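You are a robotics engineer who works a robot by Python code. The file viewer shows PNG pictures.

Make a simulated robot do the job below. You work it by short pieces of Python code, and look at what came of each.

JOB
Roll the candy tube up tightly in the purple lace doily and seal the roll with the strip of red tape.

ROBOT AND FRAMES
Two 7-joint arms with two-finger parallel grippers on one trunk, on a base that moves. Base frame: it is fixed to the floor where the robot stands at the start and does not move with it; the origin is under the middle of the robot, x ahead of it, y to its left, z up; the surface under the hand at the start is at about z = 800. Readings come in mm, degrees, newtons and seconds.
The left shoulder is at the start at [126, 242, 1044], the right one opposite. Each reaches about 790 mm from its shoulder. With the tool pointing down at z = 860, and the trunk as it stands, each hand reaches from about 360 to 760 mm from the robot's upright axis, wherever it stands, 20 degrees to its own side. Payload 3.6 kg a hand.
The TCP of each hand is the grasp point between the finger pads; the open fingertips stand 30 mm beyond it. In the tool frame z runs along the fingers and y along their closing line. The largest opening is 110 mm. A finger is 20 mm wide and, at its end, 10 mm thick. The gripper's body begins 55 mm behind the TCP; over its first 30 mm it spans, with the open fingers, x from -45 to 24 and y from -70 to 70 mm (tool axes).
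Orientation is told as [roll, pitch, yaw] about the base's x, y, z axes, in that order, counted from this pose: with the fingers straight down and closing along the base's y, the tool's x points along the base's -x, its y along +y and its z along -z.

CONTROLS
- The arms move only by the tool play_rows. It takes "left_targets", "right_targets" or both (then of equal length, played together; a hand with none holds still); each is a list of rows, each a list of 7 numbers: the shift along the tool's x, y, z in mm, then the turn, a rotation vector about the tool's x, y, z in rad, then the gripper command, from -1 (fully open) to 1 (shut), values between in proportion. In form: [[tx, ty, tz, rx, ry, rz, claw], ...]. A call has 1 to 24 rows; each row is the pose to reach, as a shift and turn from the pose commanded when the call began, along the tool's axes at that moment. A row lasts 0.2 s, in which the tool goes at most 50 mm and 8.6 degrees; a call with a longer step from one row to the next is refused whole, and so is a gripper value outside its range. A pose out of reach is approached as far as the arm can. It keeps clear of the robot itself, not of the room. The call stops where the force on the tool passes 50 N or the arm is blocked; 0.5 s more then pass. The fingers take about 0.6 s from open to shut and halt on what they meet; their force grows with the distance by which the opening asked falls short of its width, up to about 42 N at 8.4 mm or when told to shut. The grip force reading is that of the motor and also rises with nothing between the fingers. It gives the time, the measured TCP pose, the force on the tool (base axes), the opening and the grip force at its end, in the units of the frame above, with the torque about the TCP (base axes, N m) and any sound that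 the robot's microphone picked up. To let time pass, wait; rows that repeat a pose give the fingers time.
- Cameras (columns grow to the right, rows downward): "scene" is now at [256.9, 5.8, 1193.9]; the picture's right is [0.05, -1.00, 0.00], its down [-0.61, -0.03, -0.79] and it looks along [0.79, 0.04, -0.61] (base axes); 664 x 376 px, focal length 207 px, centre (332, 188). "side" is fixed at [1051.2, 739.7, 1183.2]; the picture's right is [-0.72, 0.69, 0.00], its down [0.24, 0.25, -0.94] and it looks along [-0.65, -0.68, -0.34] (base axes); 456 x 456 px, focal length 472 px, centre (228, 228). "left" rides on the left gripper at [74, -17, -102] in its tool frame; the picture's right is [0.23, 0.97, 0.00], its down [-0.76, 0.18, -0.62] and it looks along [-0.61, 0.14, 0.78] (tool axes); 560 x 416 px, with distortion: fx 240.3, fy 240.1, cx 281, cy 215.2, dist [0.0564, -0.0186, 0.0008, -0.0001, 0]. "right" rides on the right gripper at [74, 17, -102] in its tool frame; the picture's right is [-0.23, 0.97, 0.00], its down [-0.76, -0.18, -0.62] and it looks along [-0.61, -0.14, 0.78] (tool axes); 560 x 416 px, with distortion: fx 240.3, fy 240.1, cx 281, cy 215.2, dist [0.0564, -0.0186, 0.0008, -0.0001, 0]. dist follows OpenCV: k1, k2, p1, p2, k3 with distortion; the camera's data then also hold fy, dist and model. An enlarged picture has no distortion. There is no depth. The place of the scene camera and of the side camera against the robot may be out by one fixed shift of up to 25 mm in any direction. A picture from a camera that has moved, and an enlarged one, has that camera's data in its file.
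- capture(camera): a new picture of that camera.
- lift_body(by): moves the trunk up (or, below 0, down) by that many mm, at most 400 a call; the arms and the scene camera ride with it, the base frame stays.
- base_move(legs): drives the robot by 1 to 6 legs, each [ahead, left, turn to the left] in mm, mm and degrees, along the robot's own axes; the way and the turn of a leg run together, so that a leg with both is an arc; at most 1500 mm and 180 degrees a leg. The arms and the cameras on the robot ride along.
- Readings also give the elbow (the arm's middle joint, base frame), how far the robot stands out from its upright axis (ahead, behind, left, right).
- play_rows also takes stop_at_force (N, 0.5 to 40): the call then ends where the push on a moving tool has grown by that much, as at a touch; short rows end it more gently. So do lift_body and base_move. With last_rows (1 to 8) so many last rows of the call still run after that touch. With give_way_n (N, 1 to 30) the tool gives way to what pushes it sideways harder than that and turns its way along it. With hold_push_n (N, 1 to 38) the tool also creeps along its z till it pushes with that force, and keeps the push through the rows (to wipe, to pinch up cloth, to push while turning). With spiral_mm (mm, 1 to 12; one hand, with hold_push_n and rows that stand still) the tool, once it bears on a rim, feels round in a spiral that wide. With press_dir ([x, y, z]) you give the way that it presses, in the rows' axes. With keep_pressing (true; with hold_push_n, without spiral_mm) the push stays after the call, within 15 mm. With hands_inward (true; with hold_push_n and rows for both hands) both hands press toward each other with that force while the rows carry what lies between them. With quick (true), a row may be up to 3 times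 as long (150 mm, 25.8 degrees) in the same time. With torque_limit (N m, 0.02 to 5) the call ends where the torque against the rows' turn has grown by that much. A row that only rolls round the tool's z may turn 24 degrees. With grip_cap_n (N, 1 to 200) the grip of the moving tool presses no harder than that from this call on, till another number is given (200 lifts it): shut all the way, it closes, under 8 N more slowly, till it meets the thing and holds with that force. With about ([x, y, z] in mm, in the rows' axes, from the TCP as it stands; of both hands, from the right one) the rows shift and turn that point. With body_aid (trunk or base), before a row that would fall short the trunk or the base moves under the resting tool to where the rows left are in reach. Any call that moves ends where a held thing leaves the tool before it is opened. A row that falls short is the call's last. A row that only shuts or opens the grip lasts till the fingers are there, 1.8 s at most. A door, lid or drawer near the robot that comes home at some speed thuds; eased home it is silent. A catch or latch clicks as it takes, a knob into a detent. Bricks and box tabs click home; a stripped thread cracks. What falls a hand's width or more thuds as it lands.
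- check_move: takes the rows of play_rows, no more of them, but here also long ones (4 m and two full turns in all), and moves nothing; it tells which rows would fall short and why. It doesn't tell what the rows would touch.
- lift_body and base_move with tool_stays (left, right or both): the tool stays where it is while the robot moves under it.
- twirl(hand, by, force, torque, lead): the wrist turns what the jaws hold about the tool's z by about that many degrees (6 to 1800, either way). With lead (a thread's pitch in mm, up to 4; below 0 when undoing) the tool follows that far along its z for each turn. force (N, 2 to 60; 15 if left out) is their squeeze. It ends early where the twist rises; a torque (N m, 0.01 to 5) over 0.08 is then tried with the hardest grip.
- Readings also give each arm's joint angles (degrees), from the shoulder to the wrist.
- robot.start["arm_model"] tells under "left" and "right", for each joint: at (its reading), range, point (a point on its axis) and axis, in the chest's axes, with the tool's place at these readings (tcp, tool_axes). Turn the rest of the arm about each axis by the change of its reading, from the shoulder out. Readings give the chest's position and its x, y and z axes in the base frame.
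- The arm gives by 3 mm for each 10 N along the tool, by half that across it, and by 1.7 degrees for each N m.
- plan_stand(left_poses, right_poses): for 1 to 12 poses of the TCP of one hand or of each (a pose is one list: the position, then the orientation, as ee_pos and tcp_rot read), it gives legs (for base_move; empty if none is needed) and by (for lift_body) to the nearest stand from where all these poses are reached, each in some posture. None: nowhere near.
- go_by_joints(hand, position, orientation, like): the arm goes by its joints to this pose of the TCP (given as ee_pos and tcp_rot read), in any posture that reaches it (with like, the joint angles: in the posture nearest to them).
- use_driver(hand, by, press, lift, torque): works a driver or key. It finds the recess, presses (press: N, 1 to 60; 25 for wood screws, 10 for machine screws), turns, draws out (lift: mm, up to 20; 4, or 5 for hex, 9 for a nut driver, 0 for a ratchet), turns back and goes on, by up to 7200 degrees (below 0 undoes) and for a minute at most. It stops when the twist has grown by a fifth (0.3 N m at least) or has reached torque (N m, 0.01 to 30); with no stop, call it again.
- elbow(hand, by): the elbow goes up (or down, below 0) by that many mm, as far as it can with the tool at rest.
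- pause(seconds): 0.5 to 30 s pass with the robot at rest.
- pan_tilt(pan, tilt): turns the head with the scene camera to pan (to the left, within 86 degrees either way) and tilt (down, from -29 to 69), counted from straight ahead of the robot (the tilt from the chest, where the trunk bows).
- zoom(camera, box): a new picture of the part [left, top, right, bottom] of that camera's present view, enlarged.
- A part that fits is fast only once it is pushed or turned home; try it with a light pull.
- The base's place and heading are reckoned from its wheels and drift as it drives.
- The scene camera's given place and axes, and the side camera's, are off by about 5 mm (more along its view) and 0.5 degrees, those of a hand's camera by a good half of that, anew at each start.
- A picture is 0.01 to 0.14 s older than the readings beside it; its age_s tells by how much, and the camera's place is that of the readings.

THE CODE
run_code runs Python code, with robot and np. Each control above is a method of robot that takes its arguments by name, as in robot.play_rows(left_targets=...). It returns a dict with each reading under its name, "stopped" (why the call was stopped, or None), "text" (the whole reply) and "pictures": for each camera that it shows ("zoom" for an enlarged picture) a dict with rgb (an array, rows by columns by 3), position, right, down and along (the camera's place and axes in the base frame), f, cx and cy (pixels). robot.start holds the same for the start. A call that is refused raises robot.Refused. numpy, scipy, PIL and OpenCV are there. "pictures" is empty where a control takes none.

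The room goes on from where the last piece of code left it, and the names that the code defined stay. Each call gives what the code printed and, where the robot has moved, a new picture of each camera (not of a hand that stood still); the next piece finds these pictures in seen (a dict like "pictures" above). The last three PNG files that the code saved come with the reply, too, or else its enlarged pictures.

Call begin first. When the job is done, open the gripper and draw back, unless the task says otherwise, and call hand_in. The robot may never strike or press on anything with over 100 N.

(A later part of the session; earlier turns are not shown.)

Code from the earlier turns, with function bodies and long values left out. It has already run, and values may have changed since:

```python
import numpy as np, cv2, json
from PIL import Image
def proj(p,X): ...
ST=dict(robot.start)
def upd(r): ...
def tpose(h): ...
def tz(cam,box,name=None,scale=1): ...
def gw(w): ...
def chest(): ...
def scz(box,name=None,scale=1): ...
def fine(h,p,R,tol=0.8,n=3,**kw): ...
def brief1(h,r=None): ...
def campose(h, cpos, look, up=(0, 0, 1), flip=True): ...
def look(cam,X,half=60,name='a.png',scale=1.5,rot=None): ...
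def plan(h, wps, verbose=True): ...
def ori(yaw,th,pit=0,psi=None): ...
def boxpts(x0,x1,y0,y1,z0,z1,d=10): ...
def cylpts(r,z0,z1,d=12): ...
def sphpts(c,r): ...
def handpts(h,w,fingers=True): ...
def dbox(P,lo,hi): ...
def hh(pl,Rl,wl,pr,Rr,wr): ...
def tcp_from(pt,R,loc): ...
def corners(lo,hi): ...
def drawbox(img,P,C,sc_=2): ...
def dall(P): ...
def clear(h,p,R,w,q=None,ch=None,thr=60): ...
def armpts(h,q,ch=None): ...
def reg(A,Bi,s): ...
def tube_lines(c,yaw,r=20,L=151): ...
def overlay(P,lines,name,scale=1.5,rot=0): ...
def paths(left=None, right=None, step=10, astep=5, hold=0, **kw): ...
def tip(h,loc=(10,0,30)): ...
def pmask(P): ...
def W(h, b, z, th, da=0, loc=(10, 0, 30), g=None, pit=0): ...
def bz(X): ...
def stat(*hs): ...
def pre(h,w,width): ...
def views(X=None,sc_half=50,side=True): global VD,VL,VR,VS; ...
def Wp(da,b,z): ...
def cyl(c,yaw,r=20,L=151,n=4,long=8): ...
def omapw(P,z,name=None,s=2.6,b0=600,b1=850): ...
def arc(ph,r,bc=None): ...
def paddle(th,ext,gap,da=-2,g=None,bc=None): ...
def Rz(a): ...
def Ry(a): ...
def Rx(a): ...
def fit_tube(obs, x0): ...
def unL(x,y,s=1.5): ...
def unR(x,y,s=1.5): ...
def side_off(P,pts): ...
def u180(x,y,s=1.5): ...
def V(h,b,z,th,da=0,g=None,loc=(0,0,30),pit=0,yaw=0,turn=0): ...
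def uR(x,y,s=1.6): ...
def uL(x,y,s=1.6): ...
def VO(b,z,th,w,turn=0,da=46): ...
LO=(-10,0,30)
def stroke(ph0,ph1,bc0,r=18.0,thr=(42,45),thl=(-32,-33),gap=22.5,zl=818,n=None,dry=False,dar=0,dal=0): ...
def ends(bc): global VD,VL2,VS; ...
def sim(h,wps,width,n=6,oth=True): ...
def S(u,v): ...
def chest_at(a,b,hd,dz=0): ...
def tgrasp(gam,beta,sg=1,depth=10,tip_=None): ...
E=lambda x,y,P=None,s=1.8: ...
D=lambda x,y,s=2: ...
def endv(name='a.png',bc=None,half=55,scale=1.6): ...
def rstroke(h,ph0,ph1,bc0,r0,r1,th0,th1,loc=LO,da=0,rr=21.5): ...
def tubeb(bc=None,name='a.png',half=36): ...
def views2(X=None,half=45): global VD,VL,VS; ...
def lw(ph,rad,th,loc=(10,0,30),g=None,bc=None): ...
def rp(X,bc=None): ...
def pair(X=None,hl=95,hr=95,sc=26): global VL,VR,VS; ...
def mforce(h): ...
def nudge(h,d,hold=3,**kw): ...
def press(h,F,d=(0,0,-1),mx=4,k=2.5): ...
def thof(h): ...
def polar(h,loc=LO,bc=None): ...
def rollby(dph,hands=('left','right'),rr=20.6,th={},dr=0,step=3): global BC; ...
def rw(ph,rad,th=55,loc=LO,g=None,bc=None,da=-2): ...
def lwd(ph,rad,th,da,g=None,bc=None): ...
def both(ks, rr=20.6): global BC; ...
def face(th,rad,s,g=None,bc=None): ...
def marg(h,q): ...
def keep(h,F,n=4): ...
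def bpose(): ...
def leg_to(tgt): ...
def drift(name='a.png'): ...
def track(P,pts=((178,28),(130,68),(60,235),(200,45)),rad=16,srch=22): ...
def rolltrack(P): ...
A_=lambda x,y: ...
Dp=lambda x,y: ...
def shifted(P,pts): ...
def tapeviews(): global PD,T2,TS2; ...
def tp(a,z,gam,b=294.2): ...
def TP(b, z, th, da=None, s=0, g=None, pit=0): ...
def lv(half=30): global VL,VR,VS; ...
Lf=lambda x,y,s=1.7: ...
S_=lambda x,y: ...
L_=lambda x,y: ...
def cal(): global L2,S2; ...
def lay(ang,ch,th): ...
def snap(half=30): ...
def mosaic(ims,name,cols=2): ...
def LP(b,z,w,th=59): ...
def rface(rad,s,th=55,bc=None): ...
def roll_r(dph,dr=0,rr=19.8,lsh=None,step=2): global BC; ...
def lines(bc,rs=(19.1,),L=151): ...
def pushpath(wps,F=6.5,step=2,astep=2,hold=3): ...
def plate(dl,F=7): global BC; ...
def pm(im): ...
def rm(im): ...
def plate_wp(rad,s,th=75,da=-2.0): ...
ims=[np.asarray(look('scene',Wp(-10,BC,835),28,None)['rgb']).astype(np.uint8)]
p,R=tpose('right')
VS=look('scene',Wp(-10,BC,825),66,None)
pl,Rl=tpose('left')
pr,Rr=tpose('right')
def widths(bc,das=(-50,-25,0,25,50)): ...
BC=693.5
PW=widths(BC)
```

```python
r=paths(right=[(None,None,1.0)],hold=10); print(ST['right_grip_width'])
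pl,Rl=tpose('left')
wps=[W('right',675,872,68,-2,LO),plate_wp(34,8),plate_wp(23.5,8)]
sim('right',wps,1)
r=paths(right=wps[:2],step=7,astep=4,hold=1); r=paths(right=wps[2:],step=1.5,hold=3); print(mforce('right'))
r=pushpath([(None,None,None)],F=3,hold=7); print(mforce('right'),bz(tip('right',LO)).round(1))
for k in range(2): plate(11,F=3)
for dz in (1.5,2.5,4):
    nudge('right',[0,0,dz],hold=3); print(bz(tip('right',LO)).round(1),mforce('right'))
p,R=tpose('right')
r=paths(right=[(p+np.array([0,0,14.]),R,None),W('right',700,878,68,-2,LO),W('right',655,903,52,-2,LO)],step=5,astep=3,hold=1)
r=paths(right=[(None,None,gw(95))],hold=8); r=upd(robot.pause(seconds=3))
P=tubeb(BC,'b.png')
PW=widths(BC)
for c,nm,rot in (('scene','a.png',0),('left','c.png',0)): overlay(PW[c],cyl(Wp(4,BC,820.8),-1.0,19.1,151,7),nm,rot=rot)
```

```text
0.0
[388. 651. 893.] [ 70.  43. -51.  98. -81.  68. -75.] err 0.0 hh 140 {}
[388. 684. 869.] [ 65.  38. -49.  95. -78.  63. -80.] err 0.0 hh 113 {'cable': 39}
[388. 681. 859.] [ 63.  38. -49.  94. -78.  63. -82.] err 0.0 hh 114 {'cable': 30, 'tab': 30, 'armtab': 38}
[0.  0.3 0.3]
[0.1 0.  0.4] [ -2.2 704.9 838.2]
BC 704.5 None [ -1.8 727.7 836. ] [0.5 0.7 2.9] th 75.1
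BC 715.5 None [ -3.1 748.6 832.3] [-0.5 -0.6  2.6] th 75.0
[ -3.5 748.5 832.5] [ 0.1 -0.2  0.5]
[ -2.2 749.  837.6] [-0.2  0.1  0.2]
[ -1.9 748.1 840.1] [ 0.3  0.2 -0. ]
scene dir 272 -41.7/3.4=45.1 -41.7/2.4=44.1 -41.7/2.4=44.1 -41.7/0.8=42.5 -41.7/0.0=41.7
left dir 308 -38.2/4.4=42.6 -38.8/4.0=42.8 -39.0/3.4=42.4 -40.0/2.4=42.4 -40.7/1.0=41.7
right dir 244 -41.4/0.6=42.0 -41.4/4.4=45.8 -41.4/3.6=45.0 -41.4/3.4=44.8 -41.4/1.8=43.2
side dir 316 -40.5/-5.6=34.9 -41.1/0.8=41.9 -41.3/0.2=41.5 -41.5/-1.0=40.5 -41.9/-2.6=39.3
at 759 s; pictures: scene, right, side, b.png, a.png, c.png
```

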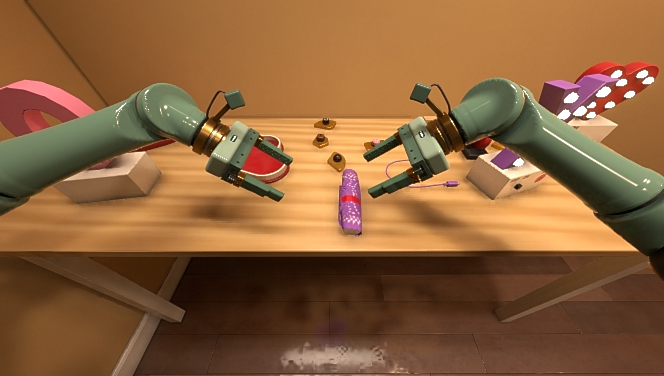

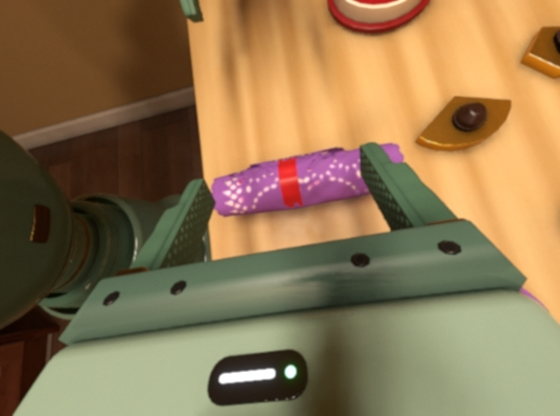

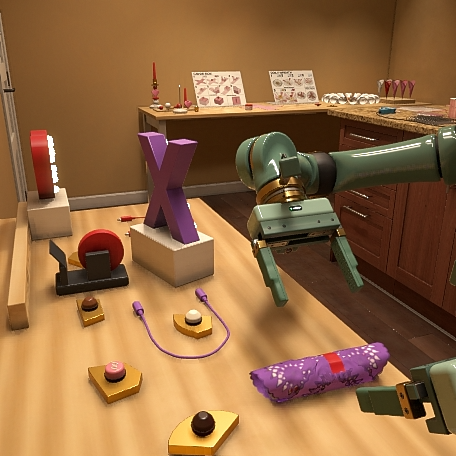

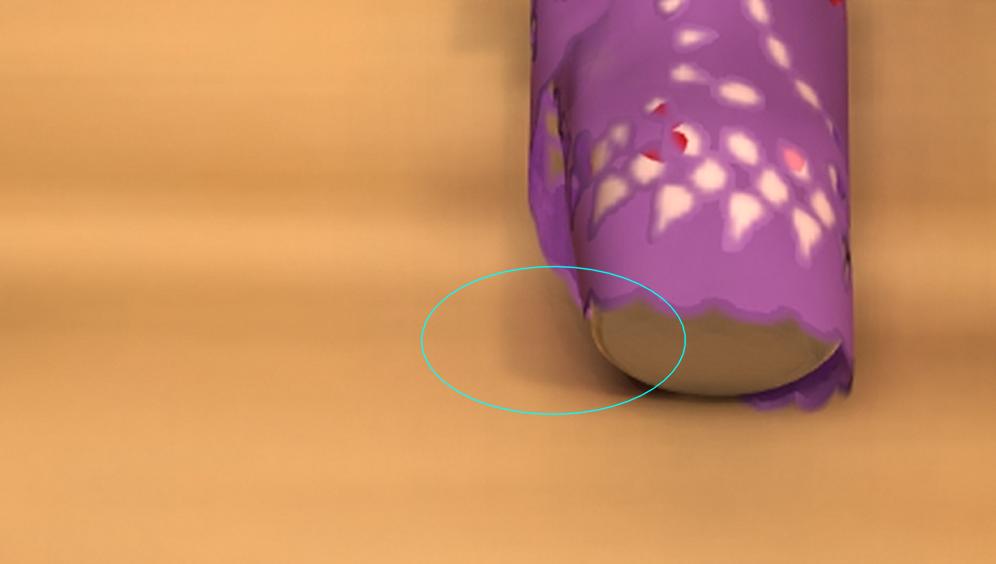

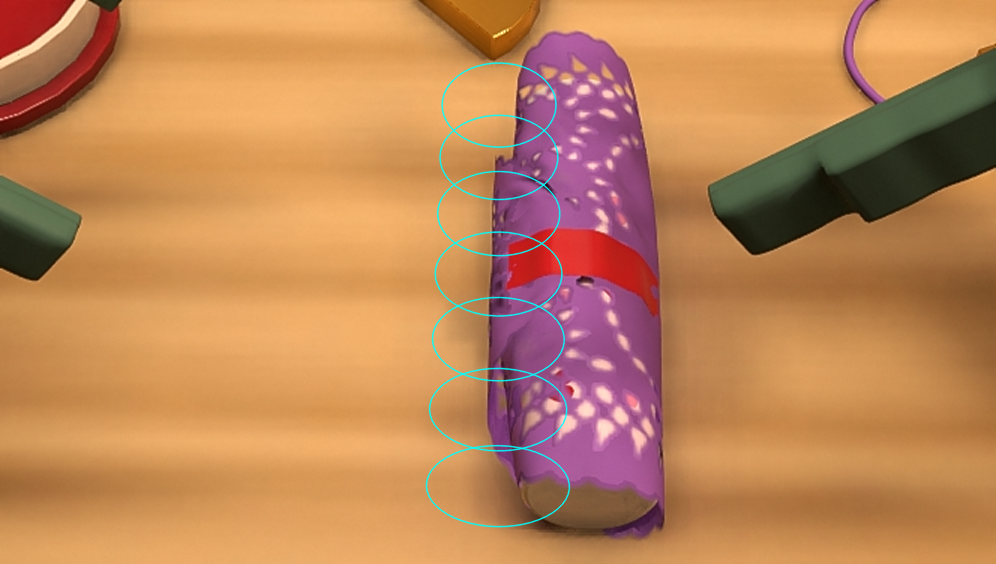

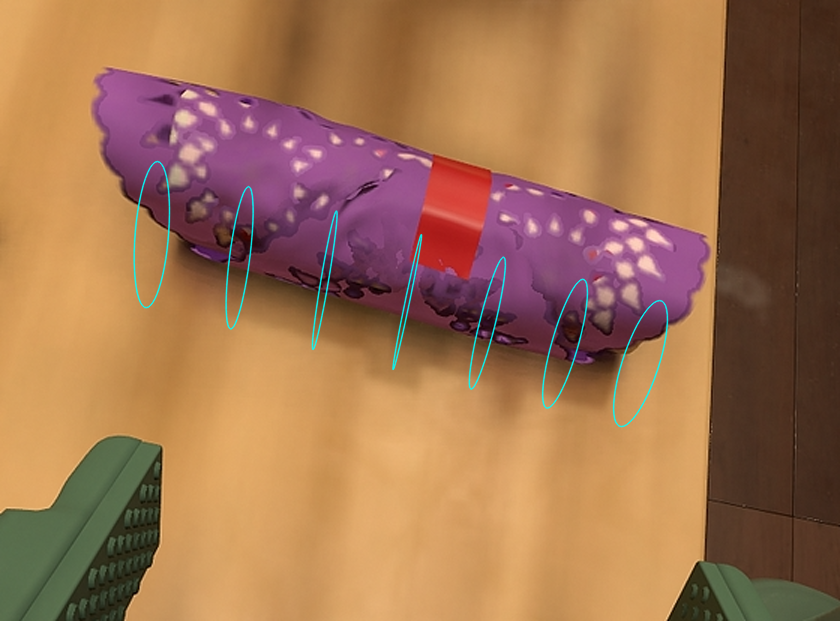

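```python
BC=691.5
im0=np.asarray(look('scene',Wp(-10,BC,825),66,None)['rgb']).astype(np.uint8)
r=upd(robot.pause(seconds=10))
im1=np.asarray(look('scene',Wp(-10,BC,825),66,None)['rgb']).astype(np.uint8)
for f in (pm,rm):
    for im in (im0,im1):
        m=f(im); m[:,:230]=0; m[:,430:]=0; ys,xs=np.nonzero(m); print(m.sum(),xs.mean().round(2),ys.mean().round(2))
PW=widths(BC)
VS2=look('scene',Wp(-10,BC,835),22,'a.png',1.5)
VR=look('right',Wp(-5,BC,835),55,'b.png',1.7,rot=180)
VL=look('left',Wp(-5,BC,835),55,'c.png',1.7,rot=0)
```

```text
25818 328.83 176.9
25807 328.8 176.84
2858 331.58 159.78
2863 331.52 159.45
scene dir 276 -20.6/27.3=47.9 -22.2/26.7=48.9 -23.7/26.1=49.9 -24.3/25.1=49.5 -23.9/24.5=48.5
left dir 311 -21.7/23.3=45.1 -22.3/23.3=45.7 -22.3/22.5=44.9 -23.1/21.1=44.3 -23.9/20.7=44.7
right dir 249 -22.5/22.1=44.6 -24.3/25.9=50.1 -26.2/24.9=51.1 -25.9/25.1=50.9 -25.9/22.9=48.8
side dir 318 -24.8/17.6=42.4 -25.8/17.4=43.2 -26.4/16.6=43.0 -27.0/15.2=42.2 -28.8/14.0=42.8
at 769 s; pictures: scene, side, a.png, b.png, c.png
```

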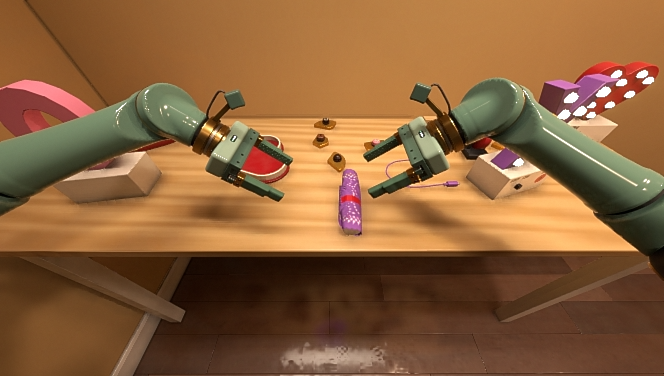

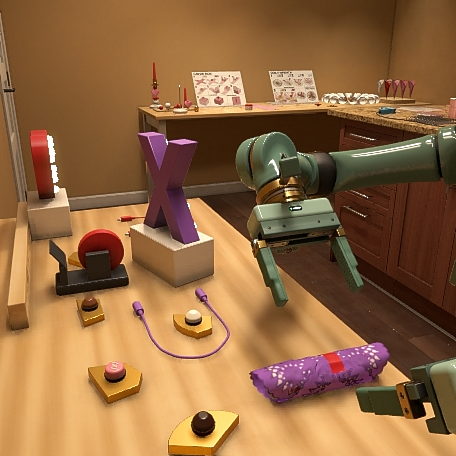

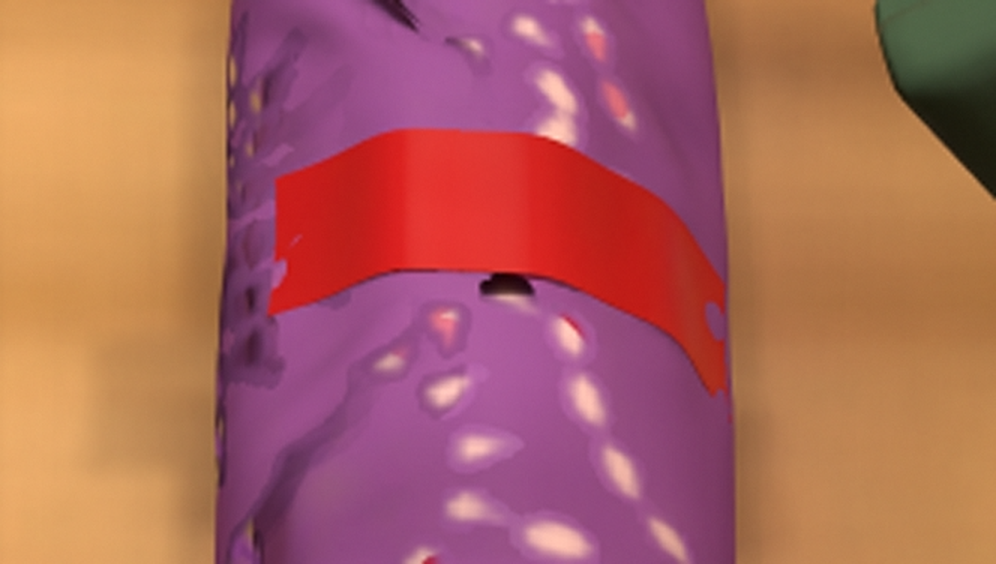

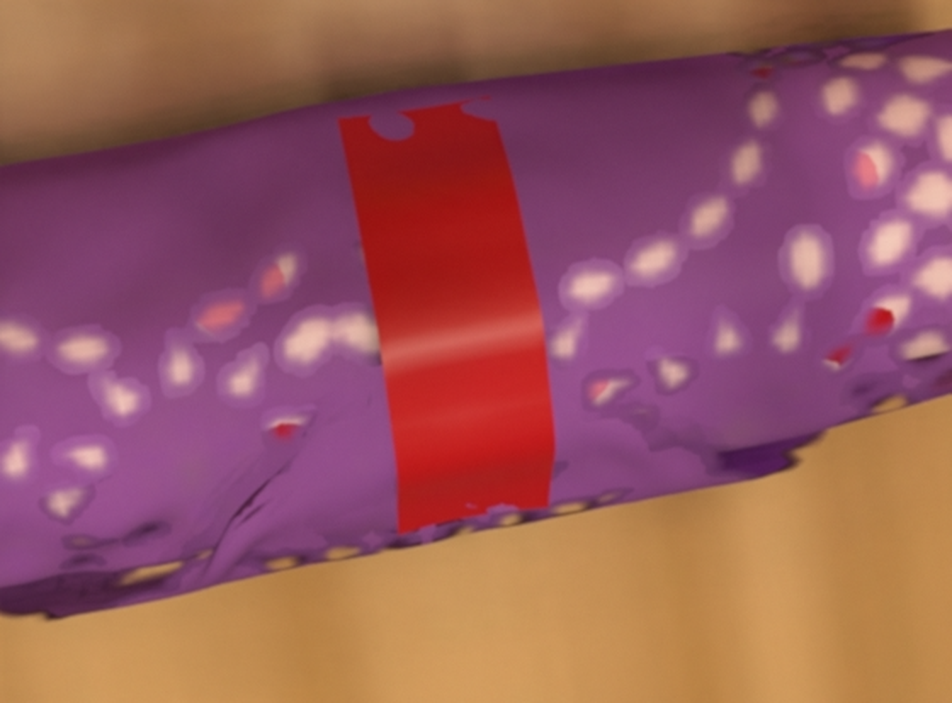

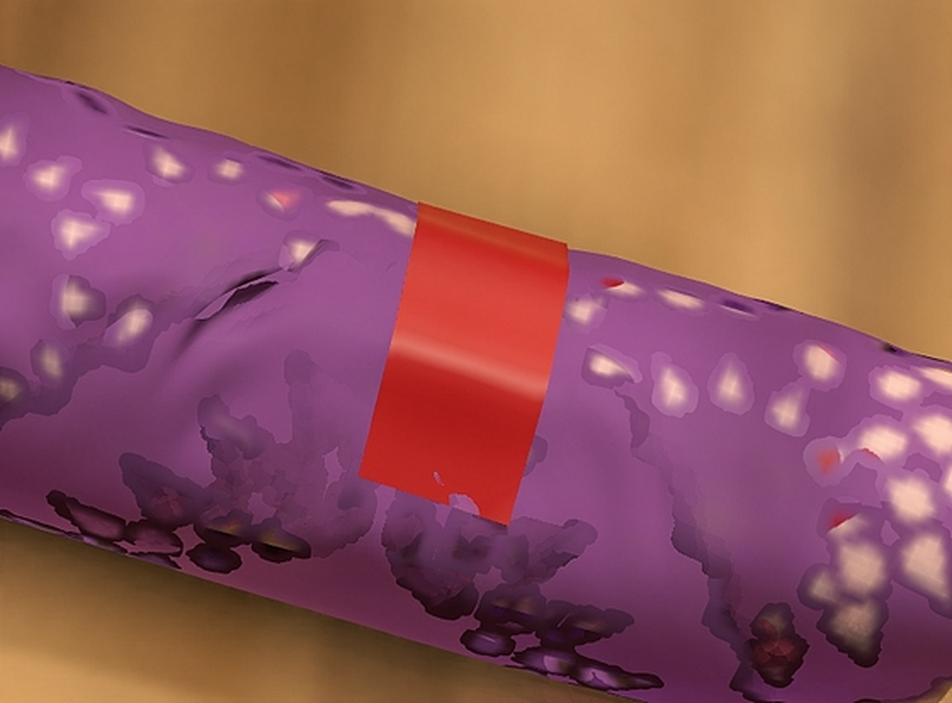

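```python
pl,Rl=tpose('left'); pr,Rr=tpose('right')
wl=[(pl+np.array([-40,0,85.]),ori(90,-42),-1.0)]; wr=[(pr+np.array([-40,-50,75.]),ori(-90,42),-1.0)]
sim('left',wl,110); sim('right',wr,110)
```

```text
[ 348.  846. 1001.] [114.  48. -79. 105. -82.  81. -57.] err 0.0 hh 149 {}
[ 348.  588. 1003.] [100.  52. -59. 106. -93.  95. -62.] err 0.0 hh 159 {}
at 769 s; pictures: none, as the robot has not moved
```

```python
r=paths(left=wl,right=wr,step=9,astep=3,hold=6); stat()
r=upd(robot.pause(seconds=5))
PW=widths(BC)
VS=look('scene',Wp(0,BC,825),75,'a.png',1.5)
VD=tz('side',[235,310,405,430],'b.png',1.9)
s0=robot.start['pictures']['side']['rgb']; s1=robot.capture(camera='side')['pictures']['side']['rgb']
Image.fromarray(np.hstack([np.asarray(s0),np.asarray(s1)]).astype(np.uint8)).resize((1368,684),Image.LANCZOS).save('c.png')
```

```text
t 772.2 stop None
 left: +x corner=[-43.  821.1 985. ] -x corner=[-43.  836.  971.7] th=-41.9 F=[ 0.1  0.  -0.2] w=108.6 gf=0.0 q=[113  48 -78 105 -83  82 -58] {}
 right: +x corner=[-41.8 613.9 988.7] -x corner=[-41.7 599.  975.4] th=41.9 F=[-0.1  0.4 -0.1] w=110.1 gf=0.0 q=[100  52 -59 106 -93  95 -62] {}
 hands apart 207
scene dir 276 -20.6/27.3=47.9 -22.2/26.7=48.9 -23.7/26.1=49.9 -24.5/25.1=49.7 -24.1/24.3=48.5
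left dir 299 -23.0/24.7=47.7 -23.0/23.1=46.1 -23.0/23.1=46.1 -25.3/21.6=46.9 -24.7/20.8=45.5
right dir 249 -23.9/20.6=44.5 -25.9/24.7=50.6 -27.7/23.7=51.4 -27.1/23.7=50.8 -26.9/21.2=48.1
side dir 318 -24.8/17.6=42.4 -25.8/17.4=43.2 -26.4/16.6=43.0 -27.0/15.2=42.2 -28.8/14.0=42.8
at 777 s; pictures: scene, right, left, side, a.png, b.png, c.png
```

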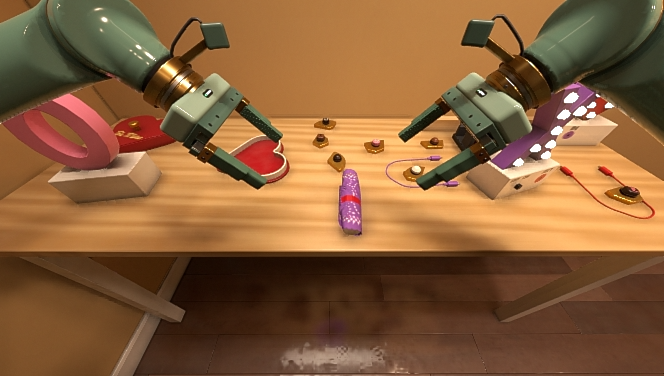

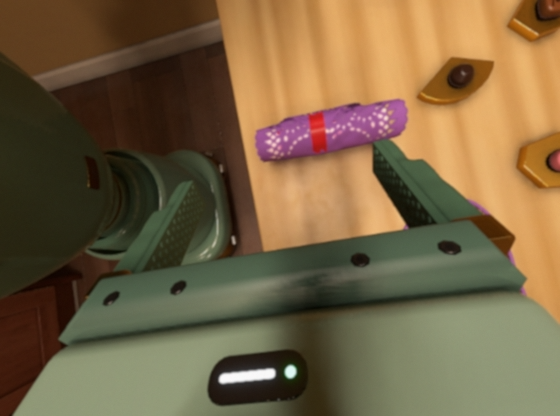

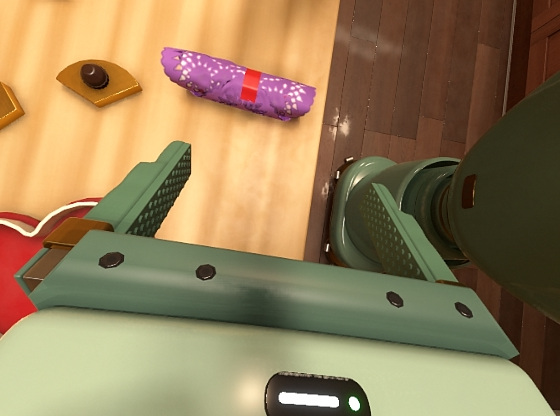

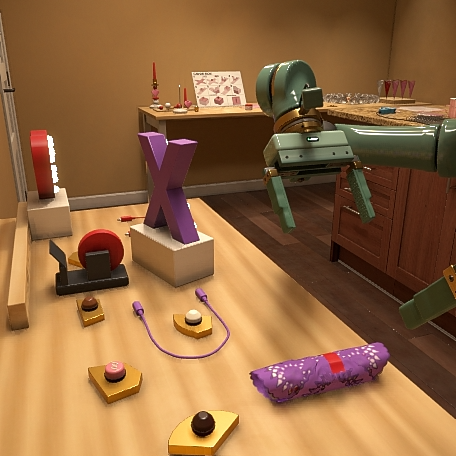

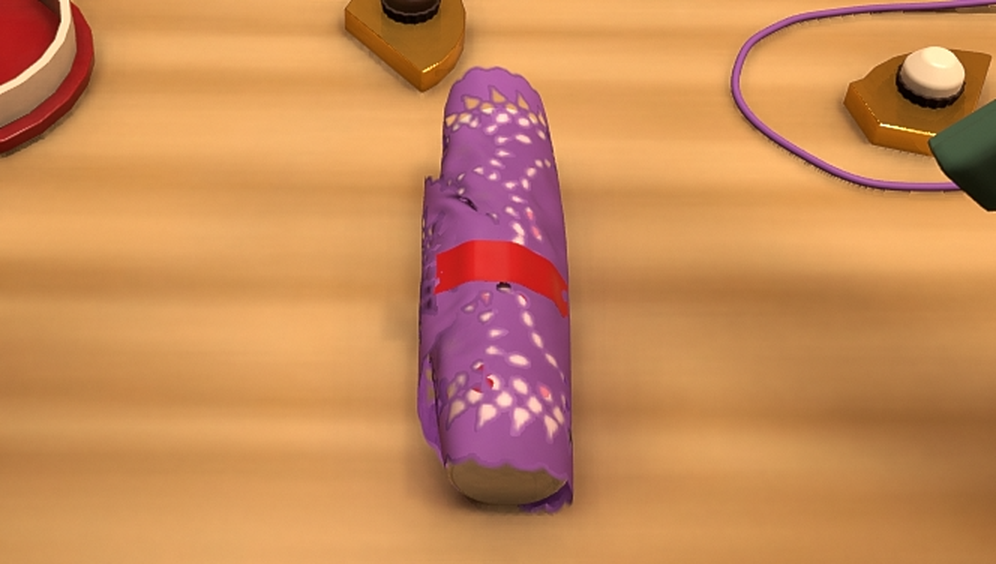

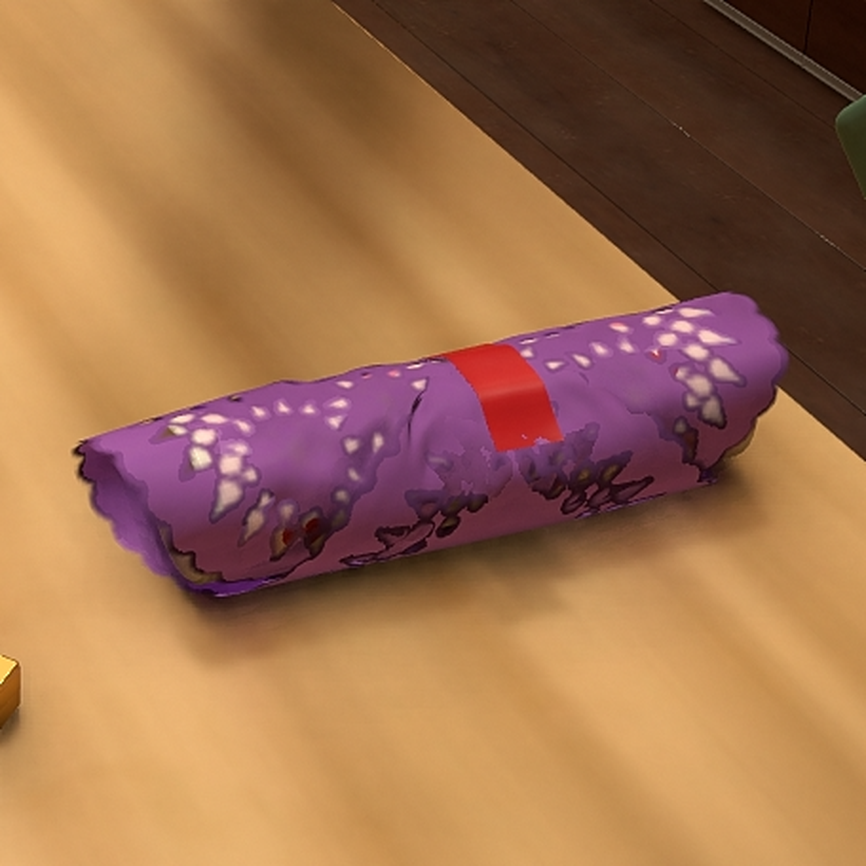

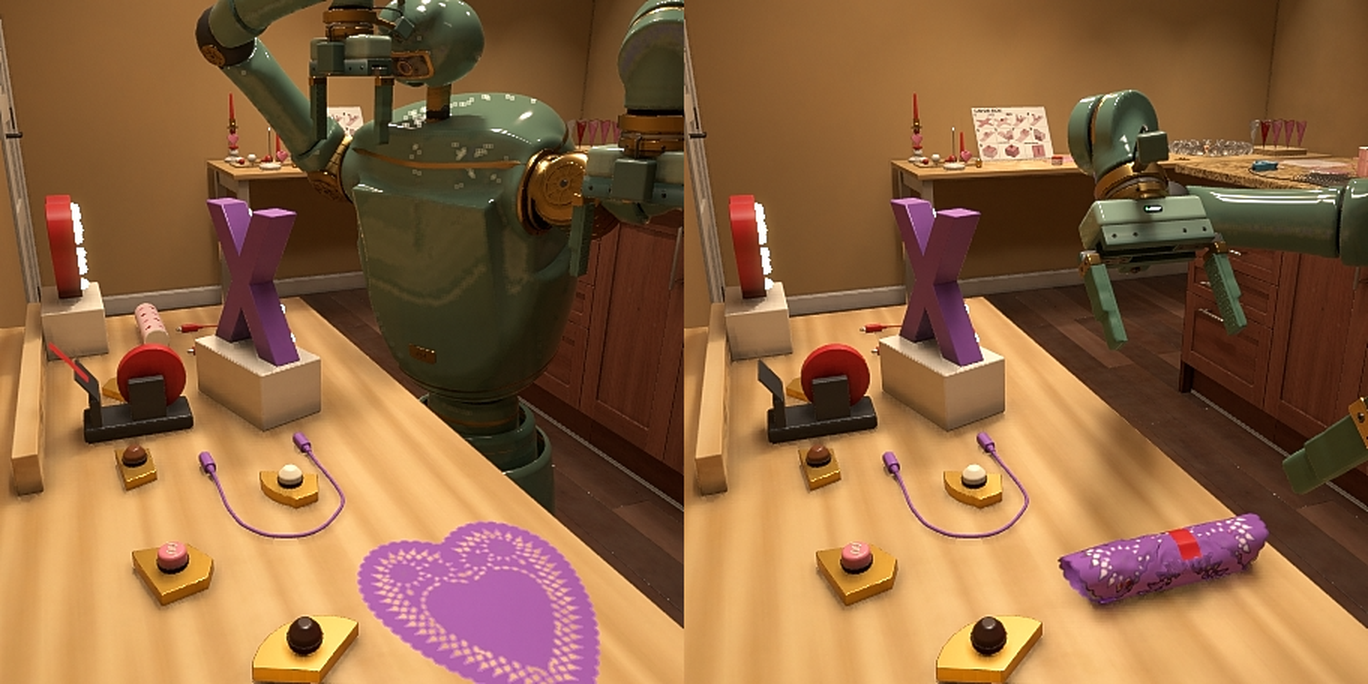

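Request:
hand_in()

```text
Handed in.
```

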